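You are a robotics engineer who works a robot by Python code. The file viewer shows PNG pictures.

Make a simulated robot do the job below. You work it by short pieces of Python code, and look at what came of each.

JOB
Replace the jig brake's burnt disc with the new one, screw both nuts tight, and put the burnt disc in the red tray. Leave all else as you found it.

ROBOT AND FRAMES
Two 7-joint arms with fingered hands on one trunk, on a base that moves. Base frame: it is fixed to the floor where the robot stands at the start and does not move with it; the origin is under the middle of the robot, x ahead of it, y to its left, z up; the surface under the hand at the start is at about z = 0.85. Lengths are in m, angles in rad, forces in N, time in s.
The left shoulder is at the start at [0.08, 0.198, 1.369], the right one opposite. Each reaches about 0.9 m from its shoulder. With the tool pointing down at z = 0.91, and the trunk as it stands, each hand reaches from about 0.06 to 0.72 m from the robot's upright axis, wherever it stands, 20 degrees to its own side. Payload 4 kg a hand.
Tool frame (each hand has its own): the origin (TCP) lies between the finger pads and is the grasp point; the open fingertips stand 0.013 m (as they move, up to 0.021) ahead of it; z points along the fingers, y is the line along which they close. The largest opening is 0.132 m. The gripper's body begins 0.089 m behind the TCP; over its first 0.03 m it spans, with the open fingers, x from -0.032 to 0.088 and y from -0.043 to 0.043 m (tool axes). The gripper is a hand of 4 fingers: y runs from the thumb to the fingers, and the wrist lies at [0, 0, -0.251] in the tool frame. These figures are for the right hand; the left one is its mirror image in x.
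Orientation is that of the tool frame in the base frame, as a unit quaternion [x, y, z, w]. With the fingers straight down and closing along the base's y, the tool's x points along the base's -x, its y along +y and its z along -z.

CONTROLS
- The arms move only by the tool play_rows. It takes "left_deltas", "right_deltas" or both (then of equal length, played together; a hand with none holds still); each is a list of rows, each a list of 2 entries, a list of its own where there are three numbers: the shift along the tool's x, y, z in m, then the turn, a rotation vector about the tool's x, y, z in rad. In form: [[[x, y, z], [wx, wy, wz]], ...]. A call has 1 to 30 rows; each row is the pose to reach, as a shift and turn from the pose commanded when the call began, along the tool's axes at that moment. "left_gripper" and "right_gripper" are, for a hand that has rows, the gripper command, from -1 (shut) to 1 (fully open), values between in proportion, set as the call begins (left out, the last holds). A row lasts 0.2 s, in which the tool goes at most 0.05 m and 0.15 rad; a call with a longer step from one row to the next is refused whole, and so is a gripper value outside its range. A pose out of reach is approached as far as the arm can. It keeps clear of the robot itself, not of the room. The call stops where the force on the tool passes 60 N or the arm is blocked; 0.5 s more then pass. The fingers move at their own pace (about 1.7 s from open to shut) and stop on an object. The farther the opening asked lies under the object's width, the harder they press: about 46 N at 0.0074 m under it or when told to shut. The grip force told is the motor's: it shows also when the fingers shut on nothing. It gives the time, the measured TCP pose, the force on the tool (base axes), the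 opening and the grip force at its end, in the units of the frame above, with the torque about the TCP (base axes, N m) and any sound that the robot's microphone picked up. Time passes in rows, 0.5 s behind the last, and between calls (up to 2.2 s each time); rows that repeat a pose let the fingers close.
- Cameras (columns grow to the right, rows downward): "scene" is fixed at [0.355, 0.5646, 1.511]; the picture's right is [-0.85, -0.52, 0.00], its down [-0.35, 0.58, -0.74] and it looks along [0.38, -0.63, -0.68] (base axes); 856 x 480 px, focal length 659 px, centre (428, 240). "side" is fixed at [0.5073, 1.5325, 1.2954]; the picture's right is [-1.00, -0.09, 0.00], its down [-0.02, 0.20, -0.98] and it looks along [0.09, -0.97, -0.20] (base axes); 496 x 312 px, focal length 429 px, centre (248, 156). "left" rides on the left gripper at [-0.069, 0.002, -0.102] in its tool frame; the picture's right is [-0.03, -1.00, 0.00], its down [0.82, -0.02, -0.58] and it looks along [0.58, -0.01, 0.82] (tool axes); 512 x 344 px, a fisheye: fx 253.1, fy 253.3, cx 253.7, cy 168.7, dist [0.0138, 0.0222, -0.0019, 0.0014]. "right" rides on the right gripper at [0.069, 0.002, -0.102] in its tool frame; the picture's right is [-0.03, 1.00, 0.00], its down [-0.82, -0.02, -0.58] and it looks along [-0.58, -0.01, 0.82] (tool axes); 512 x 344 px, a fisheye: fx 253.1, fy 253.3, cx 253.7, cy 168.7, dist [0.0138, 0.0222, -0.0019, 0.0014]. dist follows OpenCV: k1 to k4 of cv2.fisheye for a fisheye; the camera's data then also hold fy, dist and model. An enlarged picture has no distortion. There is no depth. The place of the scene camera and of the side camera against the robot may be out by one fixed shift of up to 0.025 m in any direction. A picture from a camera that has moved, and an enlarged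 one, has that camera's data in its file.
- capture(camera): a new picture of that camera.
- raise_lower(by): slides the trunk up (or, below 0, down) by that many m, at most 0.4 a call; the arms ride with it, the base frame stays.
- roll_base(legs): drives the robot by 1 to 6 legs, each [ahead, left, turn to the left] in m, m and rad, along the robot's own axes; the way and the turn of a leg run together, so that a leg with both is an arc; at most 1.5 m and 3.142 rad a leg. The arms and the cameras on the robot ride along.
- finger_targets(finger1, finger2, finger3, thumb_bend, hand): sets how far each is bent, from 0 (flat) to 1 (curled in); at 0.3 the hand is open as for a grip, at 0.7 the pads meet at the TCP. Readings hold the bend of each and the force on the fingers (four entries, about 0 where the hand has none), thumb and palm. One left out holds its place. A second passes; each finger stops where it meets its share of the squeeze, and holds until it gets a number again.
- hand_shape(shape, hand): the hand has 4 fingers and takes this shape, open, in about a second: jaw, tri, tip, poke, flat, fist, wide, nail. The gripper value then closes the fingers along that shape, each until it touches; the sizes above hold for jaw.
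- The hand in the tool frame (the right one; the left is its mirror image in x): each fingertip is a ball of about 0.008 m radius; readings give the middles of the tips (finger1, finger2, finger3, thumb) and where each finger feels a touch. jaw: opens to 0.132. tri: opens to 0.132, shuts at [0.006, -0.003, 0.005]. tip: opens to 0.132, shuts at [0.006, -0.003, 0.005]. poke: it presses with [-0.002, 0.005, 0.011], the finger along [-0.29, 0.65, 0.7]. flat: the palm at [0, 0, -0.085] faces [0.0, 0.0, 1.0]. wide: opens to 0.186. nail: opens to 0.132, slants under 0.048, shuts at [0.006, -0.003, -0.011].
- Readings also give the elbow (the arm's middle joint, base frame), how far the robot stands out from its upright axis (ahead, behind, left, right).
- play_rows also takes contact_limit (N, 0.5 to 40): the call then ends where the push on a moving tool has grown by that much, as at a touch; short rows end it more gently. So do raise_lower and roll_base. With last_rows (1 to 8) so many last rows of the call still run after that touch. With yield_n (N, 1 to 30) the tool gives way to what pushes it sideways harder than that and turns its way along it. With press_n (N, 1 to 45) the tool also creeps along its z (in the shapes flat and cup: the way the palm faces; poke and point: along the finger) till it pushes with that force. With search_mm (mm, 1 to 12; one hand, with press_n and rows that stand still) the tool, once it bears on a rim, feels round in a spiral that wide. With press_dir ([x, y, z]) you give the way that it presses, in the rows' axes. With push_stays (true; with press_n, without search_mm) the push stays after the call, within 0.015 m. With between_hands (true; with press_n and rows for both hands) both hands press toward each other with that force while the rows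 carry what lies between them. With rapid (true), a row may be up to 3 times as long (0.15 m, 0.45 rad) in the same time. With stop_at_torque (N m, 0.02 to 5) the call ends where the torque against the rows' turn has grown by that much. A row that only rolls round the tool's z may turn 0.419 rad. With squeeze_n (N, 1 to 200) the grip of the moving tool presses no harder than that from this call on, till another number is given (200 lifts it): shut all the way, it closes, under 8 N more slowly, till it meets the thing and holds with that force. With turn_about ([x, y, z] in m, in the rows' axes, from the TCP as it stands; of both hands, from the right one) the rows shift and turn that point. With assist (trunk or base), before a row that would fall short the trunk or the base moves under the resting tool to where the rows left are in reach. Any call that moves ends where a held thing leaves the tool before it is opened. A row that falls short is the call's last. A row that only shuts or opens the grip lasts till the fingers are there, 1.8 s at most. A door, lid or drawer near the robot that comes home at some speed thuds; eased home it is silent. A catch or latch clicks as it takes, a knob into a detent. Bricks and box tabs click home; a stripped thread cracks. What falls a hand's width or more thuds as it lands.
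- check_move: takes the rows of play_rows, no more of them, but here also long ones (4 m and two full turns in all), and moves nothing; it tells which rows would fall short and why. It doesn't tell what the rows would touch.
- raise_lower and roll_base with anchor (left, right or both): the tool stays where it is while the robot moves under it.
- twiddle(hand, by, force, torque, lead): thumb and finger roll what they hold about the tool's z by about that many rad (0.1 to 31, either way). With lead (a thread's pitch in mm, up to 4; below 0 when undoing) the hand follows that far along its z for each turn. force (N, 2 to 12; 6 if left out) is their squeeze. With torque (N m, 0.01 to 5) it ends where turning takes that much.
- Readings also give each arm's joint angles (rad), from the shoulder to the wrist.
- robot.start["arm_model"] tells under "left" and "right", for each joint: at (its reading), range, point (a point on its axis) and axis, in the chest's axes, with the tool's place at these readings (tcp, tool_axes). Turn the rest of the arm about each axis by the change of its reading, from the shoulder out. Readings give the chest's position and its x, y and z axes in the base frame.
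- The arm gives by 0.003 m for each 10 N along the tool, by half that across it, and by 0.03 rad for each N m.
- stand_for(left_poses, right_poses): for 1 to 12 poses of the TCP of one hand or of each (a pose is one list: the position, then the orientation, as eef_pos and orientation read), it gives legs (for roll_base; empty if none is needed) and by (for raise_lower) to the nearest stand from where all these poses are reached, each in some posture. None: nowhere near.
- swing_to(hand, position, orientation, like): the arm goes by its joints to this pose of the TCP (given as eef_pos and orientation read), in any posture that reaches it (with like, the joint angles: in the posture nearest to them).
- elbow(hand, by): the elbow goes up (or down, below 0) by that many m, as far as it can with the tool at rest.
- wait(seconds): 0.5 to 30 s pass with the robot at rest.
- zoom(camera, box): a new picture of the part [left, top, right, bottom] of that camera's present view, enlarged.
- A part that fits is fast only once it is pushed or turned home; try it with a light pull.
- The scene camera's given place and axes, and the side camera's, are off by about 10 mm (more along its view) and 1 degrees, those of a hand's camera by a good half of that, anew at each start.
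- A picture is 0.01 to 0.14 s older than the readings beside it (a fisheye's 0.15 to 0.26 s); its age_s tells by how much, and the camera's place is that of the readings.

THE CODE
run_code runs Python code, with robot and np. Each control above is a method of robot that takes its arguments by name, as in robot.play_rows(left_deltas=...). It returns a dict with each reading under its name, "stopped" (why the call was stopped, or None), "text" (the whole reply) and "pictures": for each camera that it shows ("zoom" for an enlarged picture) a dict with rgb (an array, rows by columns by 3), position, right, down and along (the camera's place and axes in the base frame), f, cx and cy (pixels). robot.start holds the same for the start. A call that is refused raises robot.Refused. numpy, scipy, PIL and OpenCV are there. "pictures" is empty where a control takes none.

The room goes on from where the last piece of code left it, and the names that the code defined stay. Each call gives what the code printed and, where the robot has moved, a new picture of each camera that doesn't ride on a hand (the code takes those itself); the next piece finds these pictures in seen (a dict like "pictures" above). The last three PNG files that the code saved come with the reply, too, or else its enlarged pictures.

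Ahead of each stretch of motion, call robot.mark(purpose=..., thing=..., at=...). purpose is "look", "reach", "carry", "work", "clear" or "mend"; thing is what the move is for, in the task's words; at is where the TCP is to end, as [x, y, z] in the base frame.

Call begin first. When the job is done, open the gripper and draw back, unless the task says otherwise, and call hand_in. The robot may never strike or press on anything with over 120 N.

Request:
begin()

```text
The code runs in /workdir/runs/start0.
time: 0.0
left_eef_pos: [0.5975, 0.256, 0.9804]
left_orientation: [0.0, 1.0, 0.0, -0.001]
left_force: [-0.2, -0.4, 0.4]
left_ft_torque: [-0.03, -0.01, 0.02]
left_grip_width: 0.1322
left_grasp_force: 0.1
left_shape: jaw
left_bend: [0.3, 0.3, 0.3, 0.3]
left_finger forces: [0.0, 0.0, 0.0, 0.0, 0.1, 0.1]
left_fingertips: [[-0.0177, 0.0742, 0.0048], [0.0183, 0.0739, 0.0052], [0.0184, -0.074, 0.0052], [-0.0178, -0.0739, 0.005]]
left_joint angles: [0.113, 0.675, -0.056, 1.44, 1.283, -2.848, 2.74]
left_elbow: [0.3081, 0.2243, 1.1221]
right_eef_pos: [0.4376, -0.1382, 0.9816]
right_orientation: [0.001, 1.0, 0.0, -0.001]
right_force: [0.5, 0.1, -0.5]
right_ft_torque: [-0.03, 0.01, -0.01]
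right_grip_width: 0.132
right_grasp_force: 0.1
right_shape: jaw
right_bend: [0.3, 0.3, 0.3, 0.3]
right_finger forces: [0.0, 0.0, 0.1, 0.1, 0.1, 0.0]
right_fingertips: [[0.0186, 0.0745, 0.0046], [-0.0178, 0.0737, 0.0048], [-0.018, -0.0738, 0.0048], [0.0175, -0.0743, 0.0049]]
right_joint angles: [-0.166, -0.426, 1.201, 1.286, 1.845, 2.861, 0.44]
right_elbow: [0.1548, -0.1848, 1.1193]
trunk travel left (down, up): [-0.779, 0.061]
robot x, y, heading: [-0.0005, -0.0011, -0.002]
stands out: [0.692, 0.275, 0.34, 0.275]
chest position: [0.0034, 0.0002, 1.3692]
chest axes: [[1.0, 0.0, -0.0025], [0.0, 1.0, -0.0003], [0.0025, 0.0003, 1.0]]
at 0 s; pictures: scene, side
```

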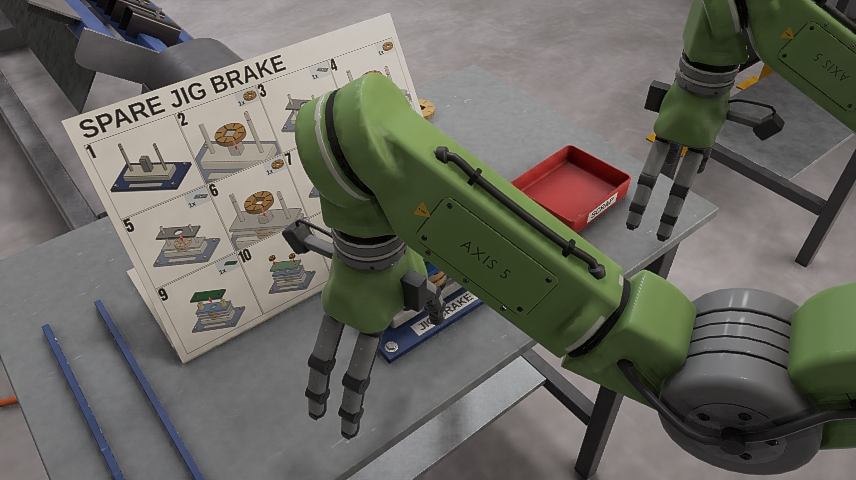

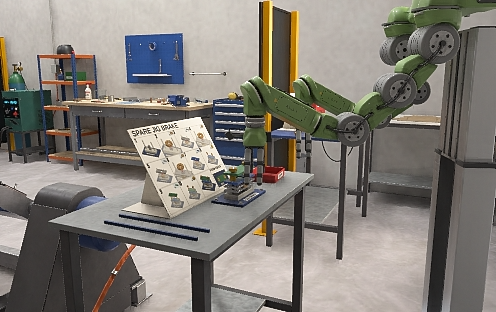

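```python
from PIL import Image
import numpy as np, cv2
def save(p,name,scale=1):
    im=Image.fromarray(np.asarray(p['rgb']).astype(np.uint8))
    if scale!=1: im=im.resize((int(im.width*scale),int(im.height*scale)),Image.LANCZOS)
    im.save(name)
print(robot.start.keys())
l=robot.capture(camera='left'); r=robot.capture(camera='right')
print(l['text'])
L=l['pictures']['left']; R=r['pictures']['right']
print({k:v for k,v in L.items() if k!='rgb'})
print({k:v for k,v in R.items() if k!='rgb'})
save(L,'l.png',2); save(R,'r.png',2)
z=robot.zoom(camera='side',box=[190,140,300,215])
save(z['pictures']['zoom'],'z.png')
print({k:v for k,v in z['pictures']['zoom'].items() if k!='rgb'})
```

```text
dict_keys(['stopped', 'text', 'time', 'left_eef_pos', 'left_orientation', 'left_force', 'left_ft_torque', 'left_grip_width', 'left_grasp_force', 'left_shape', 'left_bend', 'left_finger forces', 'left_fingertips', 'left_joint angles', 'left_elbow', 'right_eef_pos', 'right_orientation', 'right_force', 'right_ft_torque', 'right_grip_width', 'right_grasp_force', 'right_shape', 'right_bend', 'right_finger forces', 'right_fingertips', 'right_joint angles', 'right_elbow', 'trunk travel left (down, up)', 'robot x, y, heading', 'stands out', 'chest position', 'chest axes', 'pictures', 'arm_model'])
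taken
{'position': array([0.6659, 0.2586, 1.0818]), 'right': array([ 0.0266, -0.9997,  0.0013]), 'down': array([-0.8156, -0.021 ,  0.5783]), 'along': array([-0.5781, -0.0166, -0.8158]), 'f': 253.1, 'cx': 253.7, 'cy': 168.7, 'fy': 253.3, 'dist': array([ 0.0138,  0.0222, -0.0019,  0.0014]), 'model': 'fisheye', 'age_s': 0.22}
{'position': array([ 0.3688, -0.1357,  1.0822]), 'right': array([2.480e-02, 9.997e-01, 1.000e-04]), 'down': array([ 0.817 , -0.0203,  0.5763]), 'along': array([ 0.5761, -0.0142, -0.8172]), 'f': 253.1, 'cx': 253.7, 'cy': 168.7, 'fy': 253.3, 'dist': array([ 0.0138,  0.0222, -0.0019,  0.0014]), 'model': 'fisheye', 'age_s': 0.203}
{'position': array([0.5073, 1.5325, 1.2954]), 'right': array([-0.9956, -0.0939,  0.    ]), 'down': array([-0.0192,  0.2033, -0.9789]), 'along': array([ 0.092 , -0.9746, -0.2042]), 'f': 1783.0, 'cx': 260.5, 'cy': 66.6, 'age_s': 0.132}
at 0 s; pictures: l.png, r.png, z.png
```

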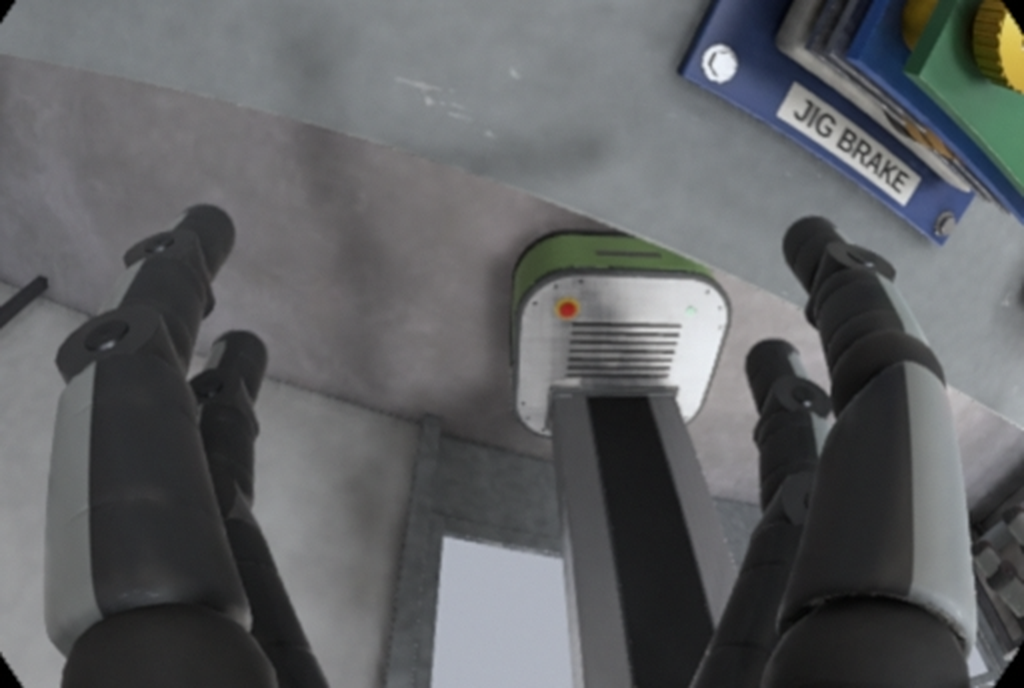

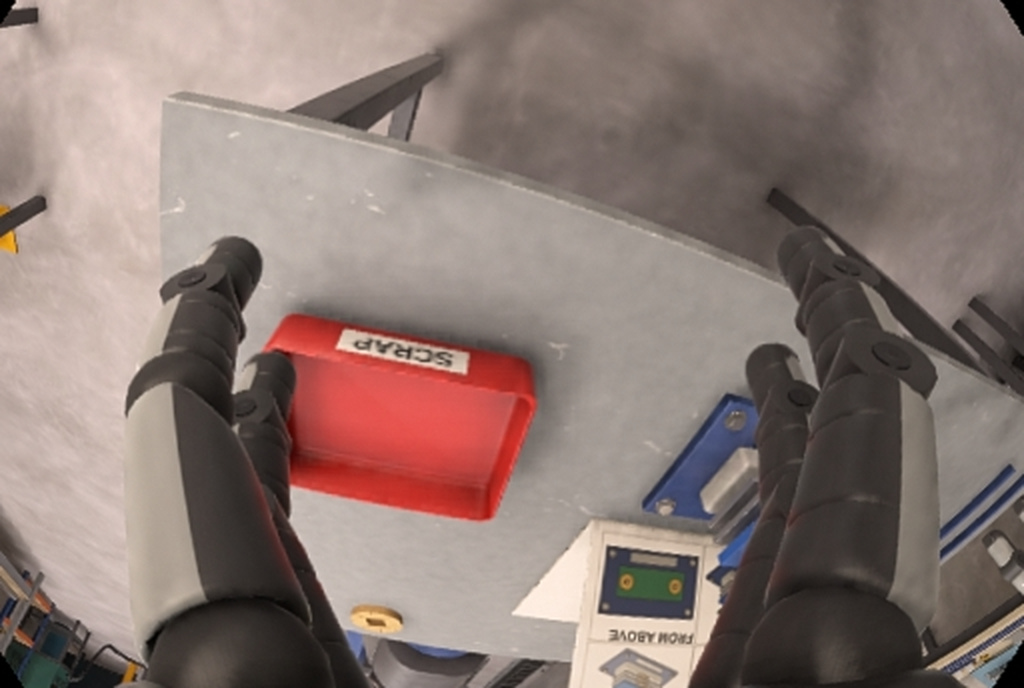

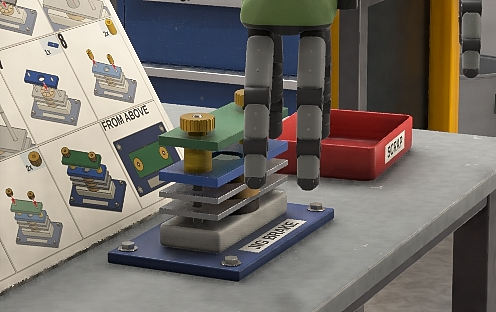

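```python
def zoom(cam,box,name,scale=1):
    z=robot.zoom(camera=cam,box=box)['pictures']['zoom']
    save(z,name,scale); return z
zoom('scene',[70,70,300,230],'a.png',1.5)
zoom('scene',[110,190,340,350],'b.png',1.5)
zoom('side',[125,115,235,215],'c.png',2.5)
```

```text
at 0 s; pictures: a.png, b.png, c.png
```

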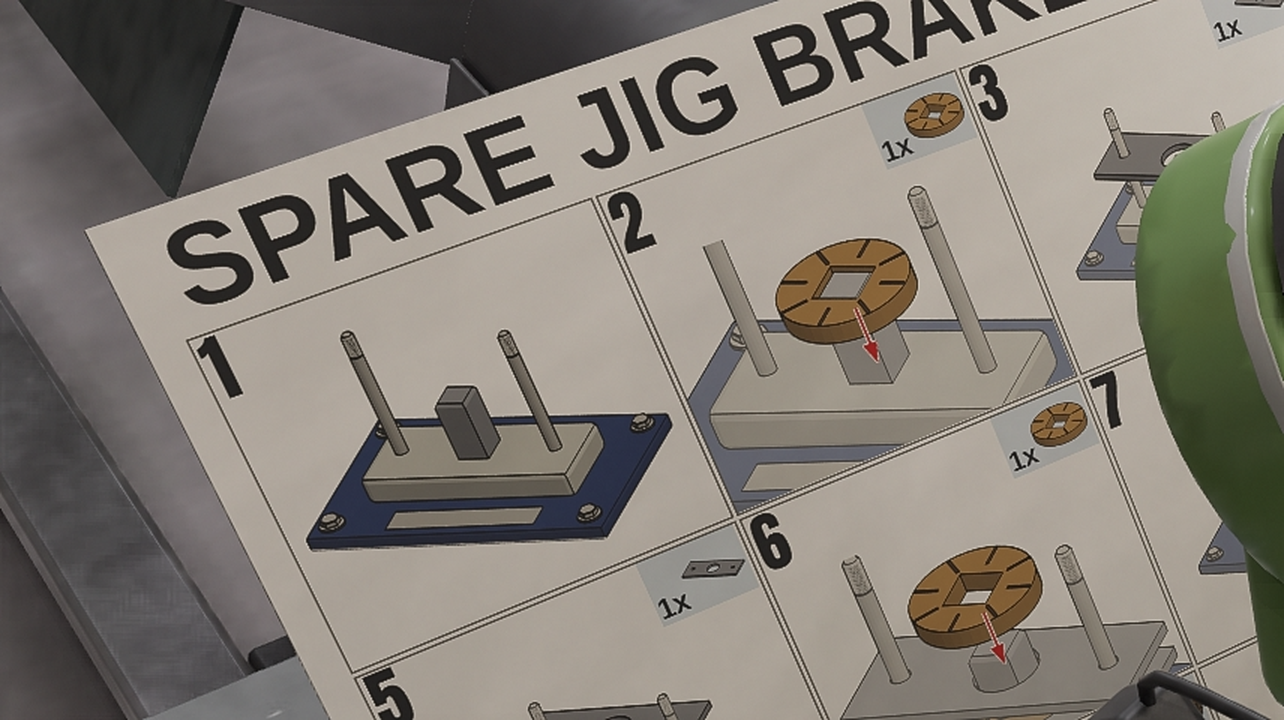

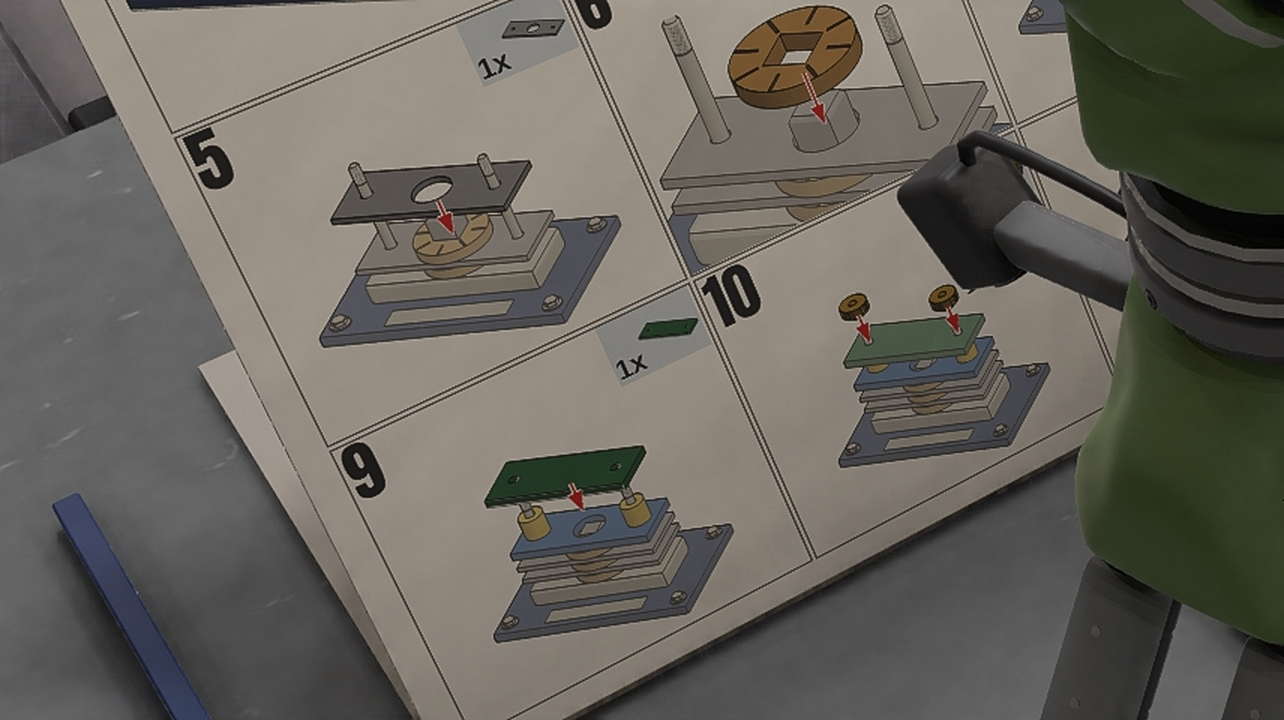

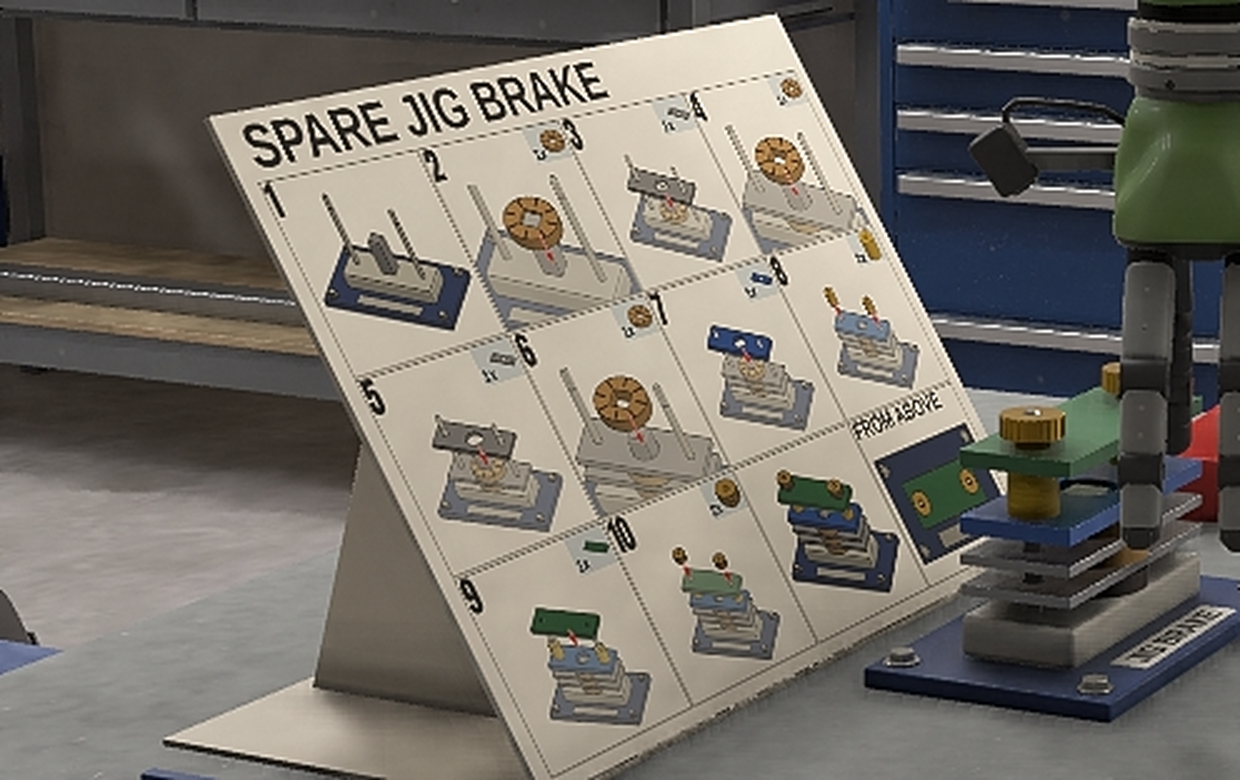

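```python
zoom('side',[210,160,270,210],'a.png',2.5)
zoom('scene',[370,240,500,370],'b.png',1.5)
zoom('left',[330,0,512,130],'c.png',2)
```

```text
at 0 s; pictures: a.png, b.png, c.png
```

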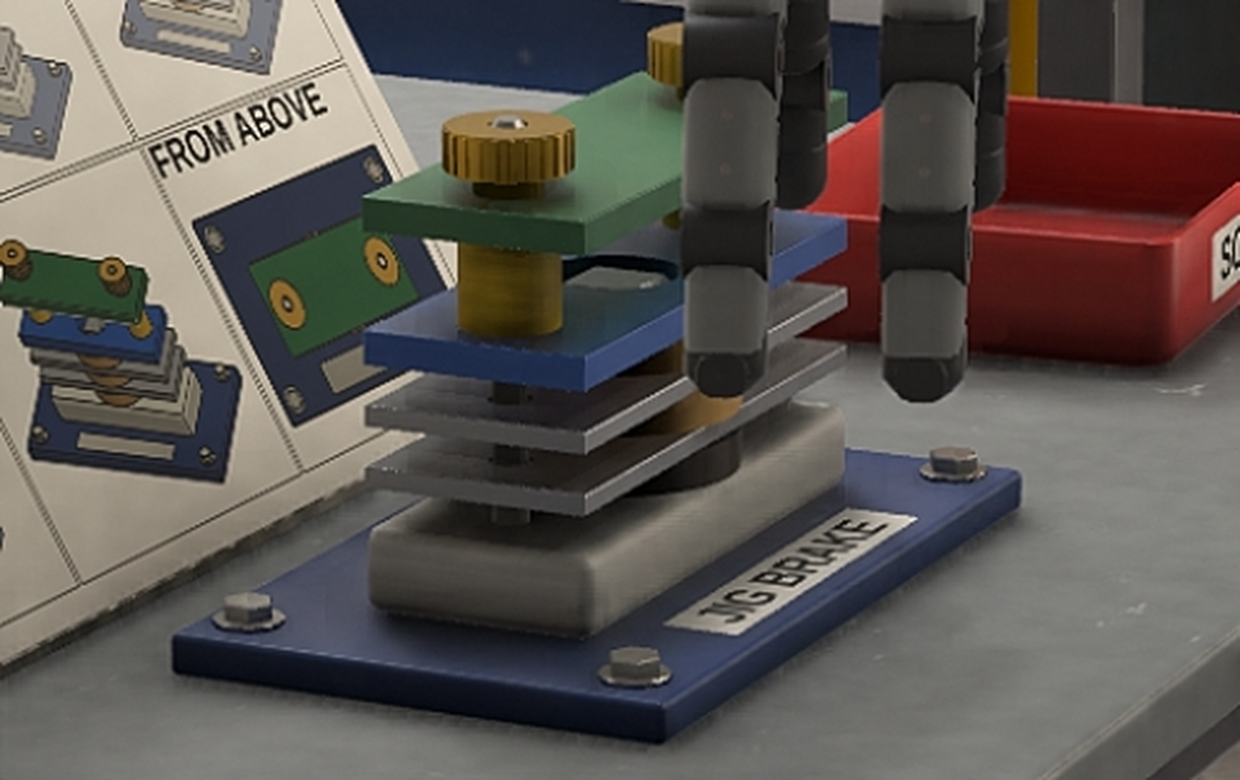

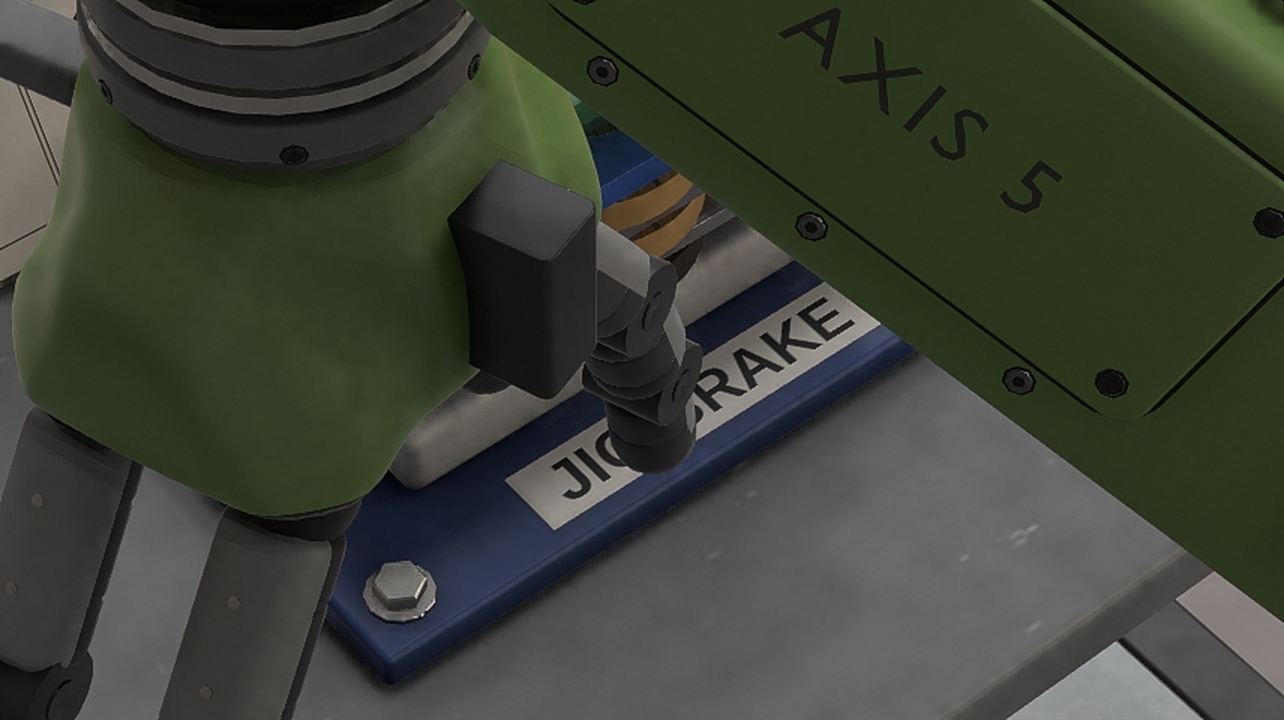

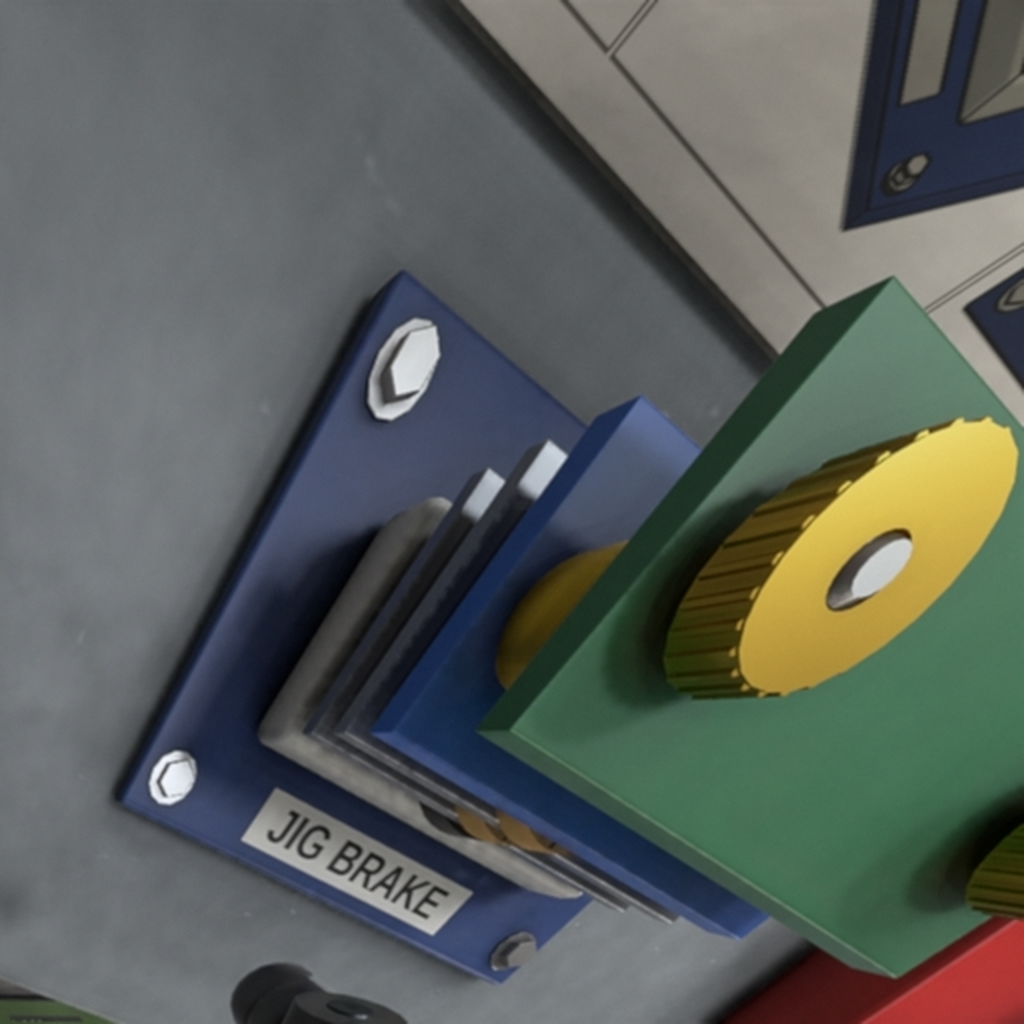

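```python
Z={}
Z['r_disc']=zoom('right',[160,285,220,335],'a.png',1.5)
Z['r_brake']=zoom('right',[300,170,420,320],'b.png',2)
Z['s_disc']=zoom('scene',[400,80,470,130],'c.png',1)
for k,v in Z.items(): print(k,v['rgb'].shape,{a:b for a,b in v.items() if a!='rgb'})
print(robot.start['arm_model'])
for c in ['scene','side']: print({a:b for a,b in robot.start['pictures'][c].items() if a!='rgb'})
```

```text
r_disc (512, 512, 3) {'position': array([ 0.3688, -0.1357,  1.0822]), 'right': array([2.480e-02, 9.997e-01, 1.000e-04]), 'down': array([ 0.817 , -0.0203,  0.5763]), 'along': array([ 0.5761, -0.0142, -0.8172]), 'f': 1663.5, 'cx': 750.4, 'cy': -821.5, 'age_s': 0.203}
r_brake (512, 512, 3) {'position': array([ 0.3688, -0.1357,  1.0822]), 'right': array([2.480e-02, 9.997e-01, 1.000e-04]), 'down': array([ 0.817 , -0.0203,  0.5763]), 'along': array([ 0.5761, -0.0142, -0.8172]), 'f': 648.7, 'cx': -87.5, 'cy': -3.4, 'age_s': 0.203}
s_disc (480, 856, 3) {'position': array([0.355 , 0.5646, 1.511 ]), 'right': array([-0.8542, -0.52  ,  0.    ]), 'down': array([-0.3522,  0.5786, -0.7357]), 'along': array([ 0.3825, -0.6284, -0.6773]), 'f': 6330.2, 'cx': 360.8, 'cy': 1536.0, 'age_s': 0.1}
{'left': {'at': [0.11397, 0.67562, -0.05655, 1.44007, 1.28369, -2.8482, 2.74034], 'range': [[-1.8675, 1.8675], [-1.15192, 2.16421], [-0.45379, 1.65806], [0.03491, 2.56563], [-2.86234, 2.86234], [-2.86234, 2.86234], [-3.00197, 3.00197]], 'point': [[0.0763, 0.1971, 0.1004], [0.0766, 0.1971, 0.0004], [0.1812, 0.2091, -0.1304], [0.3075, 0.2235, -0.2459], [0.4099, 0.2353, -0.2317], [0.5917, 0.2561, -0.1339], [0.592, 0.2561, -0.2039]], 'axis': [[-0.0025, -0.0003, 1.0], [0.1137, -0.9935, 0.0], [0.1137, -0.9935, 0.0], [0.1137, -0.9935, 0.0], [-0.8762, -0.1003, -0.4714], [-0.7993, -0.3384, 0.4966], [-0.0043, -0.0005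, 1.0]], 'slides': [False, False, False, False, False, False, False], 'tcp': [0.5928, 0.2562, -0.3852], 'tool_axes': [[-1.0, 0.0, -0.0043], [0.0, 1.0, 0.0005], [0.0043, 0.0005, -1.0]]}, 'right': {'at': [-0.16581, -0.42586, 1.20166, 1.28631, 1.84551, 2.86129, 0.44052], 'range': [[-1.8675, 1.8675], [-1.15192, 2.16421], [-0.45379, 1.65806], [0.03491, 2.56563], [-2.86234, 2.86234], [-2.86234, 2.86234], [-3.00197, 3.00197]], 'point': [[0.0763, -0.198, 0.1003], [0.0766, -0.198, 0.0003], [0.0085, -0.2094, -0.1528], [0.1501, -0.1857, -0.2471], [0.2518, -0.1687, -0.2326], [0.432, -0.1385, -0.1343], [0.4322, -0.1385, -0.2043]], 'axis': [[0.0025, 0.0003, -1.0], [0.1651, -0.9863, 0.0001], [0.1651, -0.9863, 0.0001], [0.1651, -0.9863, 0.0001], [0.8685, 0.1454, 0.4739], [0.7852, 0.3695, -0.497], [0.0039, 0.0003, -1.0]], 'slides': [False, False, False, False, False, False, False], 'tcp': [0.4329, -0.1384, -0.3856], 'tool_axes': [[-1.0, -0.0001, -0.0039], [-0.0001, 1.0, 0.0003], [0.0039, 0.0003, -1.0]]}}
{'position': array([0.355 , 0.5646, 1.511 ]), 'right': array([-0.8542, -0.52  ,  0.    ]), 'down': array([-0.3522,  0.5786, -0.7357]), 'along': array([ 0.3825, -0.6284, -0.6773]), 'f': 659.4, 'cx': 428.0, 'cy': 240.0, 'age_s': 0.1}
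{'position': array([0.5073, 1.5325, 1.2954]), 'right': array([-0.9956, -0.0939,  0.    ]), 'down': array([-0.0192,  0.2033, -0.9789]), 'along': array([ 0.092 , -0.9746, -0.2042]), 'f': 428.6, 'cx': 248.0, 'cy': 156.0, 'age_s': 0.132}
at 0 s; pictures: a.png, b.png, c.png
```

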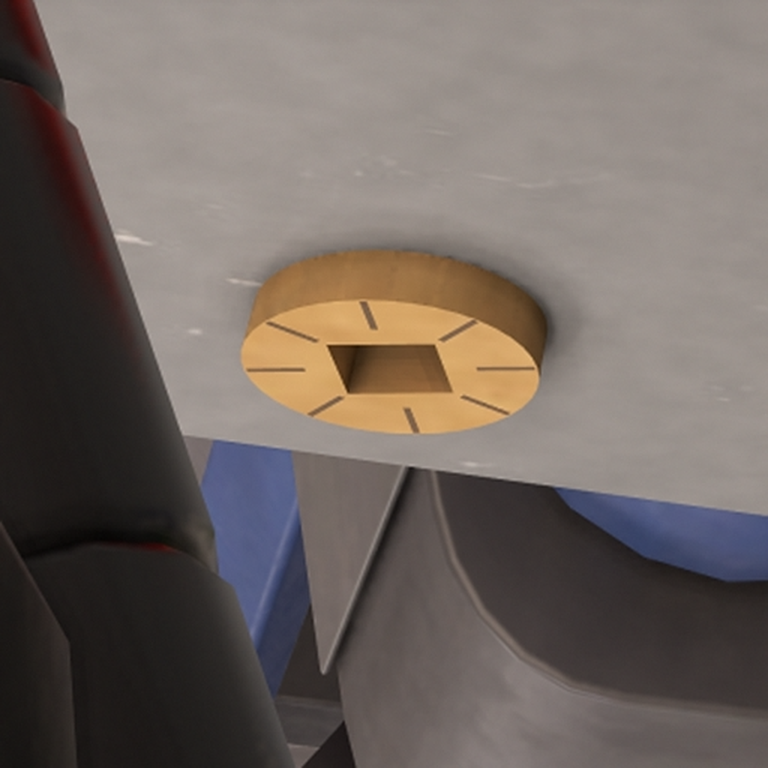

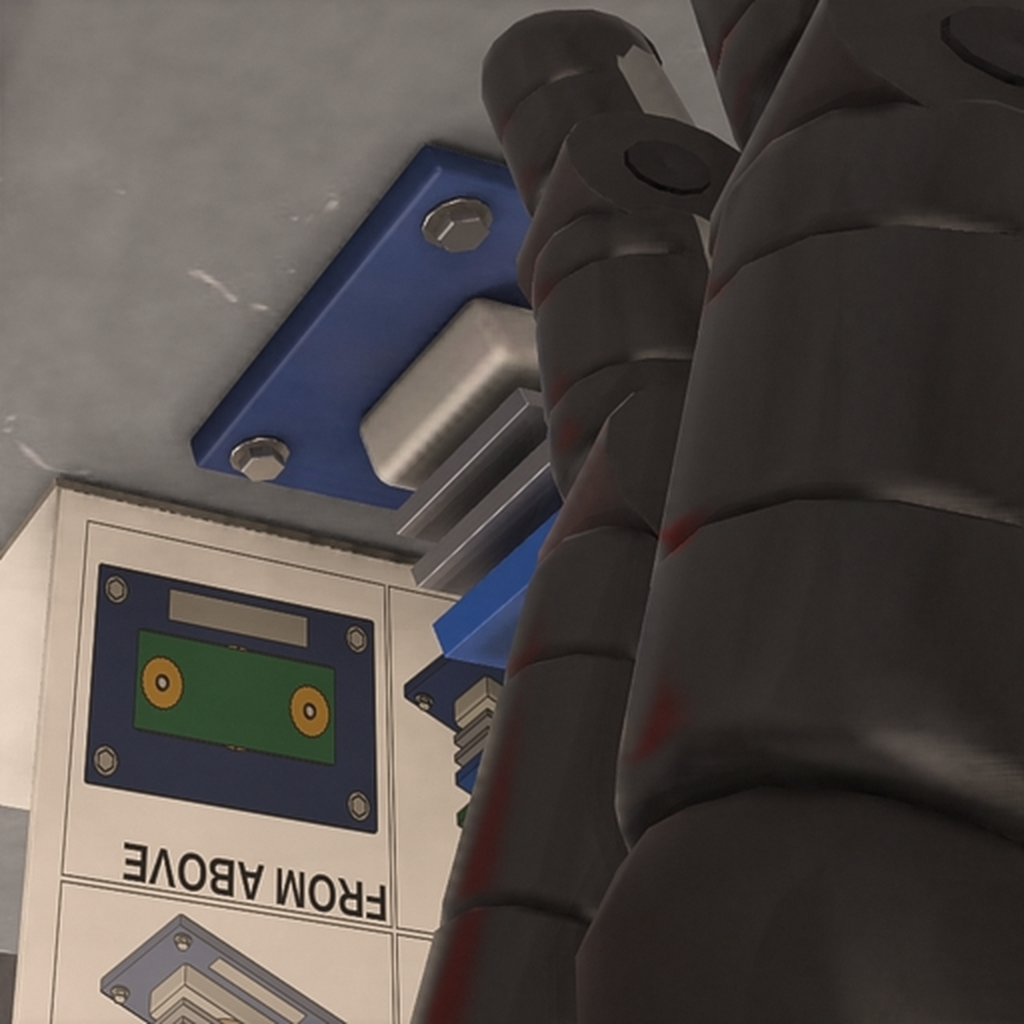

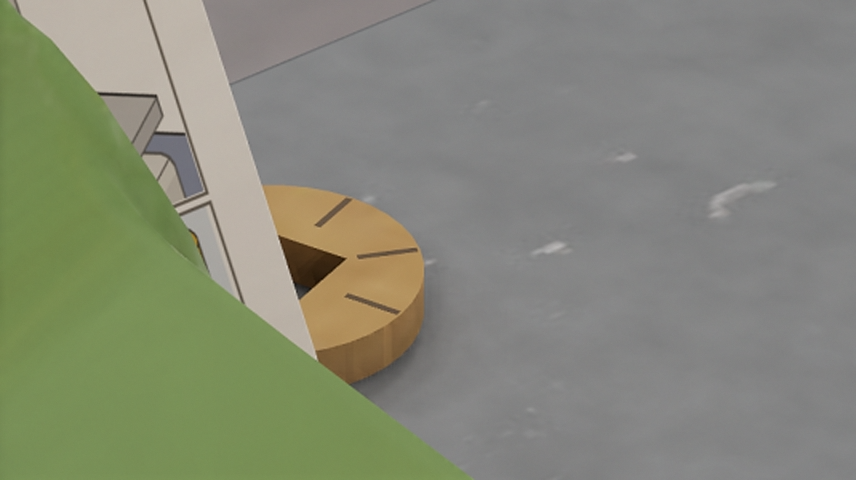

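```python
from scipy.spatial.transform import Rotation as Rot
from scipy.optimize import least_squares
np.set_printoptions(precision=4,suppress=True,linewidth=160)
def camR(p): return np.array([p['right'],p['down'],p['along']],float)
def ray(p,u,v):
    x=(u-p['cx'])/p['f']; y=(v-p['cy'])/p.get('fy',p['f'])
    if p.get('model')=='fisheye':
        td=np.hypot(x,y); k=p['dist']; t=td
        for _ in range(20): t=td/(1+k[0]*t**2+k[1]*t**4+k[2]*t**6+k[3]*t**8)
        d=np.array([x/max(td,1e-9)*np.sin(t),y/max(td,1e-9)*np.sin(t),np.cos(t)])
    else: d=np.array([x,y,1.]); d/=np.linalg.norm(d)
    return np.array(p['position'],float), camR(p).T@d
def proj(p,P):
    c=(np.atleast_2d(P)-p['position'])@camR(p).T
    if p.get('model')=='fisheye':
        r=np.hypot(c[:,0],c[:,1]); t=np.arctan2(r,c[:,2]); k=p['dist']
        td=t*(1+k[0]*t**2+k[1]*t**4+k[2]*t**6+k[3]*t**8)
        return np.c_[p['cx']+p['f']*td*c[:,0]/r,p['cy']+p['fy']*td*c[:,1]/r]
    return np.c_[p['cx']+p['f']*c[:,0]/c[:,2],p['cy']+p['f']*c[:,1]/c[:,2]]
def onz(p,u,v,z):
    o,d=ray(p,u,v); return o+d*(z-o[2])/d[2]
def tri(*obs):
    A=np.zeros((3,3)); b=np.zeros(3); rs=[ray(*o) for o in obs]
    for o,d in rs:
        M=np.eye(3)-np.outer(d,d); A+=M; b+=M@o
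    P=np.linalg.solve(A,b)
    return P,[round(float(np.linalg.norm(np.cross(P-o,d))),4) for o,d in rs]
S0=robot.start['pictures']['scene']; D0=robot.start['pictures']['side']
Z['side']=zoom('side',[210,160,270,210],'a.png',2.5)
Z['scene']=zoom('scene',[370,240,500,370],'b.png',1.5)
Z['left']=zoom('left',[330,0,512,130],'c.png',2)
print('bolt near-left',tri((Z['side'],635/2.5,655/2.5),(Z['scene'],400/1.5,579/1.5),(Z['left'],175/2,775/2)))
print('bolt near-right',tri((Z['side'],954/2.5,453/2.5),(Z['r_brake'],462/2,232/2),(Z['left'],516/2,950/2)))
print('bolt far-left',tri((Z['side'],248/2.5,600/2.5),(Z['left'],415/2,360/2)))
print('stud left',tri((Z['side'],509/2.5,118/2.5),(Z['left'],882/2,565/2)))
print('green corner',tri((Z['side'],585/2.5,224/2.5),(Z['left'],508/2,731/2)))
print('green corner far',tri((Z['side'],364/2.5,199/2.5),(Z['left'],893/2,277/2)))
print('green corner right',tri((Z['side'],846/2.5,93/2.5),(Z['left'],897/2,977/2)))
print('disc',onz(Z['r_disc'],391/1.5,368/1.5,0.862),onz(Z['s_disc'],285,267,0.862))
for n,uv in dict(tableR=(718,209),tableFR=(478,66),tedge=(340,478),rail1a=(46,326),rail1b=(116,478),rail2a=(98,302),rail2b=(199,478),chartL=(184,363),chartback=(128,272),tray1=(571,146),tray2=(630,176),tray3=(511,182),tray4=(575,214),tableFL=(0,258)).items():
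    print(n,onz(S0,*uv,0.85 if 'tray' not in n else 0.88))
print('chart R',onz(Z['r_brake'],57/2,482/2,0.85))
print('table corner',onz(R,165/2,98/2,.85))
```

```text
bolt near-left (array([0.6607, 0.1538, 0.851 ]), [0.0037, 0.0098, 0.0074])
bolt near-right (array([0.6   , 0.0084, 0.8599]), [0.0074, 0.0035, 0.0081])
bolt far-left (array([0.7528, 0.1243, 0.8482]), [0.0017, 0.0017])
stud left (array([0.6967, 0.0848, 0.9496]), [0.0004, 0.0004])
green corner (array([0.6733, 0.1234, 0.9357]), [0.0021, 0.0021])
green corner far (array([0.7295, 0.1014, 0.9351]), [0.0021, 0.0021])
green corner right (array([ 0.624 , -0.0173,  0.9382]), [0.0071, 0.0071])
disc [ 0.9063 -0.2939  0.862 ] [ 0.9226 -0.3396  0.862 ]
tableR [ 0.3791 -0.3449  0.85  ]
tableFR [ 0.9168 -0.5579  0.85  ]
tedge [0.614  0.3191 0.85  ]
rail1a [1.0657 0.3494 0.85  ]
rail1b [0.8174 0.4429 0.85  ]
rail2a [1.0429 0.2868 0.85  ]
rail2b [0.742  0.3971 0.85  ]
chartL [0.8686 0.2984 0.85  ]
chartback [1.054  0.2274 0.85  ]
tray1 [ 0.6278 -0.3433  0.88  ]
tray2 [ 0.5164 -0.3142  0.88  ]
tray3 [ 0.6702 -0.2025  0.88  ]
tray4 [ 0.5555 -0.1821  0.88  ]
tableFL [1.2339 0.3039 0.85  ]
chart R [ 0.7126 -0.075   0.85  ]
table corner [ 0.3814 -0.3079  0.85  ]
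at 0 s; pictures: a.png, b.png, c.png
```

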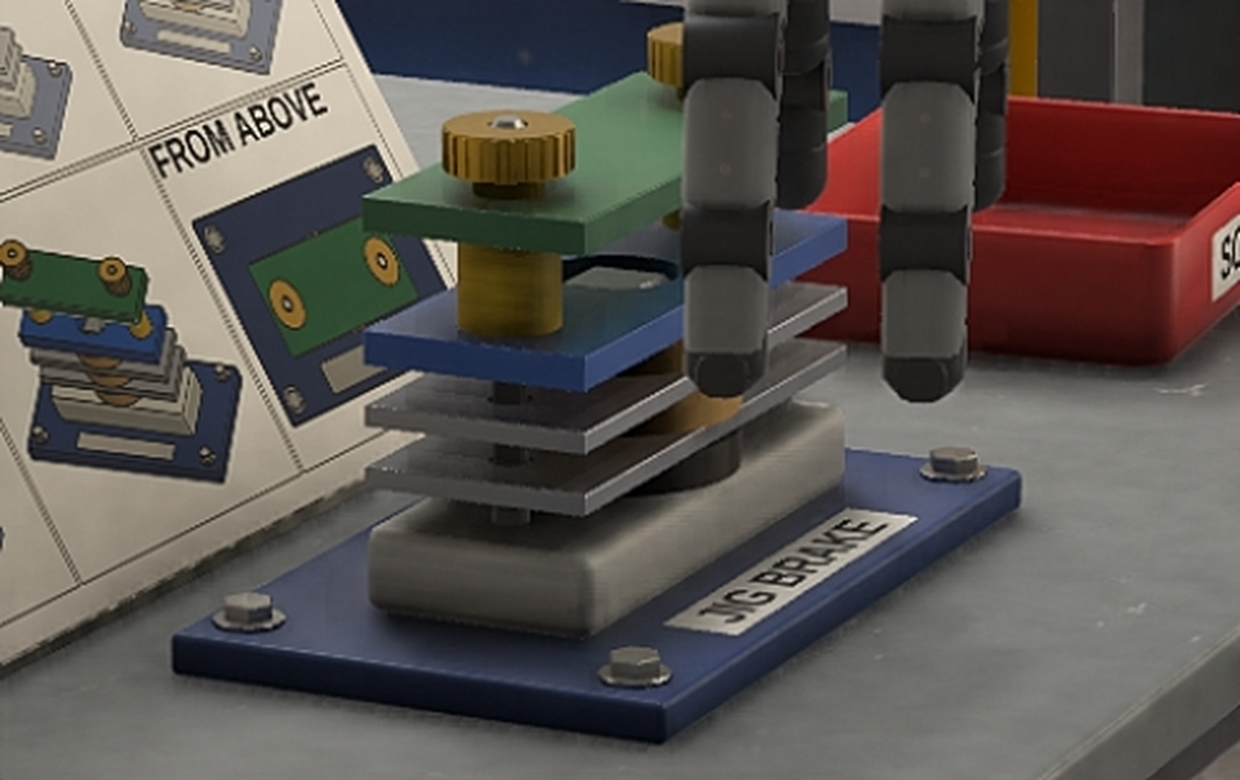

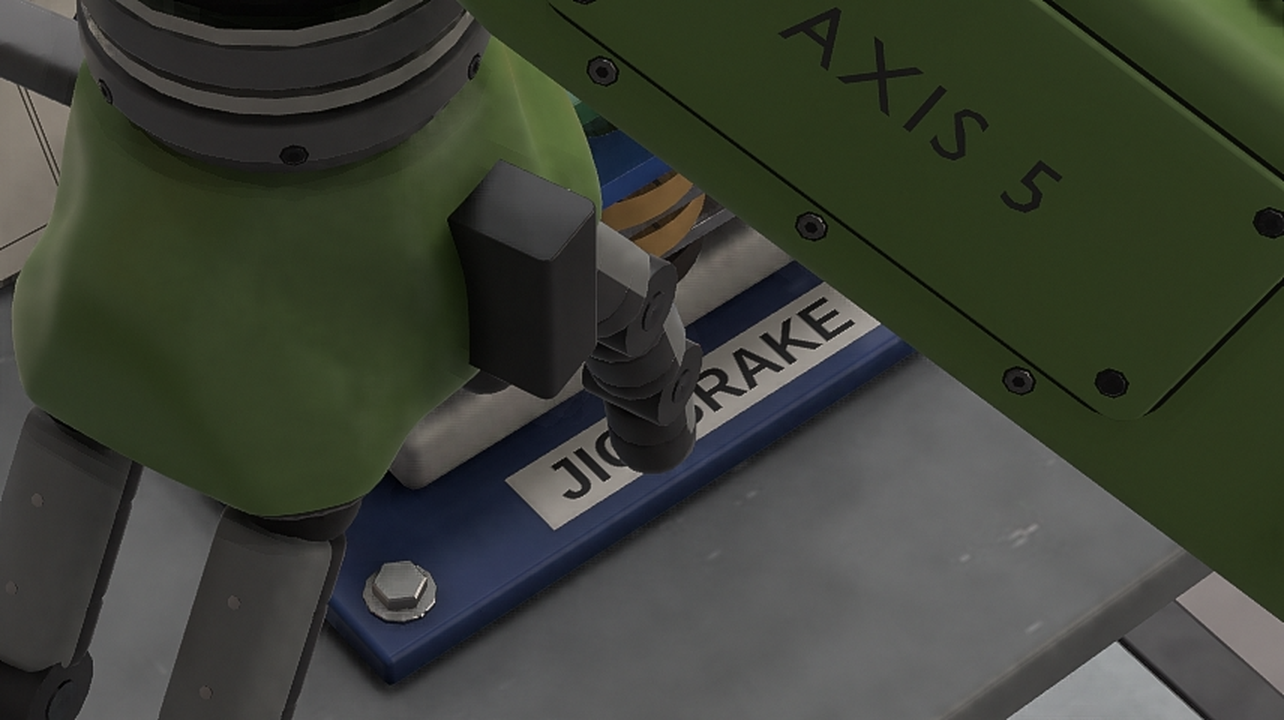

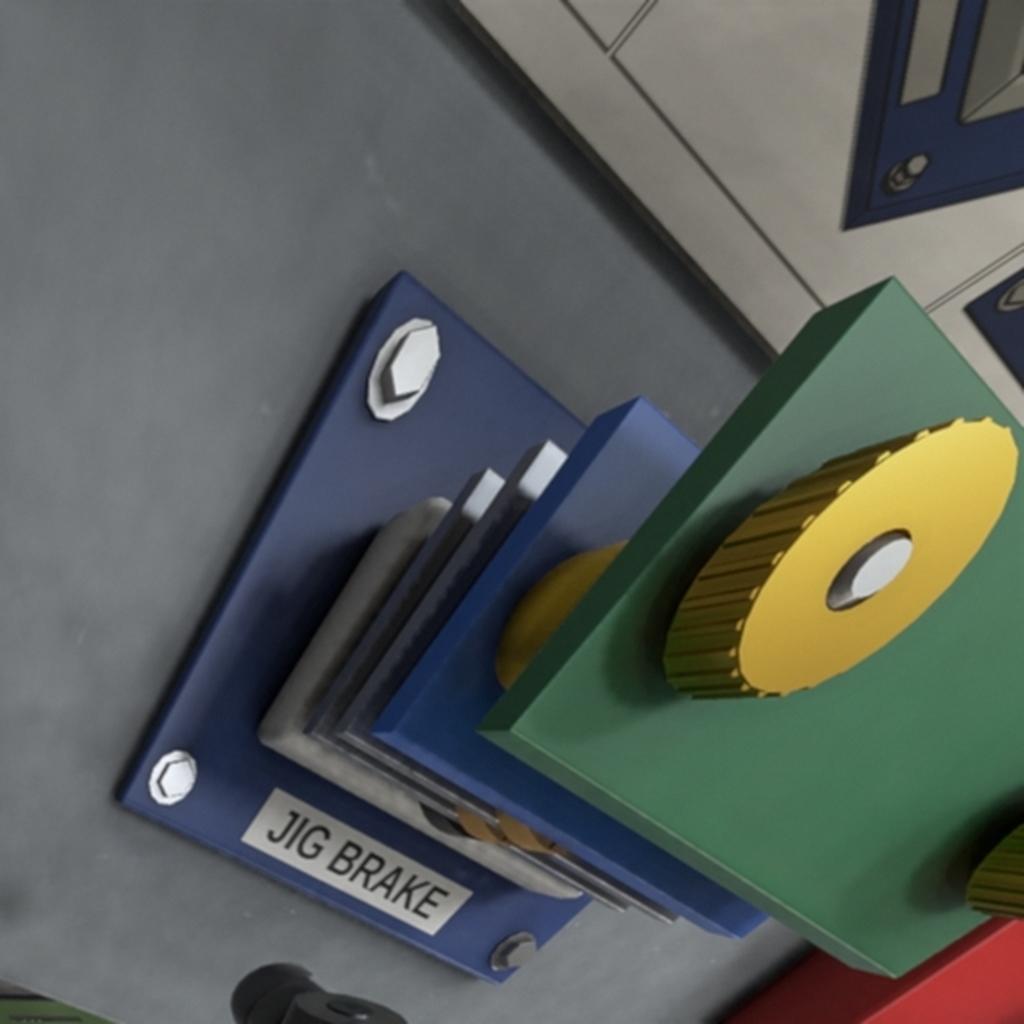

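```python
st=robot.start
def pose(rd,h): return np.array(rd[h+'_eef_pos'],float),Rot.from_quat(rd[h+'_orientation']).as_matrix()
def tipsW(rd,h):
    p,Rm=pose(rd,h); return p+np.array(rd[h+'_fingertips'])@Rm.T
def draw(p,pts,name,scale=1,rad=None,lines=None):
    im=cv2.resize(np.ascontiguousarray(p['rgb']).astype(np.uint8),None,fx=scale,fy=scale,interpolation=cv2.INTER_CUBIC)
    for P in pts:
        uv=proj(p,P)[0]*scale
        if not np.all(np.abs(uv)<1e4): continue
        cv2.circle(im,(int(uv[0]),int(uv[1])),2,(255,0,0),-1)
        if rad:
            rr=rad*p['f']/np.dot(P-p['position'],p['along'])*scale
            cv2.circle(im,(int(uv[0]),int(uv[1])),int(abs(rr)),(255,255,0),1)
    for Ls in (lines or []):
        uv=proj(p,np.array(Ls))*scale
        if np.all(np.abs(uv)<1e5): cv2.polylines(im,[np.round((uv-0.5)*16).astype(np.int32)],False,(255,0,255),1,cv2.LINE_AA,4)
    Image.fromarray(im).save(name)
Z['sc_lt']=zoom('scene',[280,370,400,450],'a.png')
draw(Z['sc_lt'],tipsW(st,'left'),'a.png',1.5,0.008)
Z['sc_rt']=zoom('scene',[600,180,720,260],'b.png')
draw(Z['sc_rt'],tipsW(st,'right'),'b.png',1.5,0.008)
Z['sd_t']=zoom('side',[235,140,325,197],'c.png')
draw(Z['sd_t'],np.r_[tipsW(st,'right'),tipsW(st,'left')],'c.png',2.5,0.008)
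```

```text
at 0 s; pictures: a.png, b.png, c.png
```

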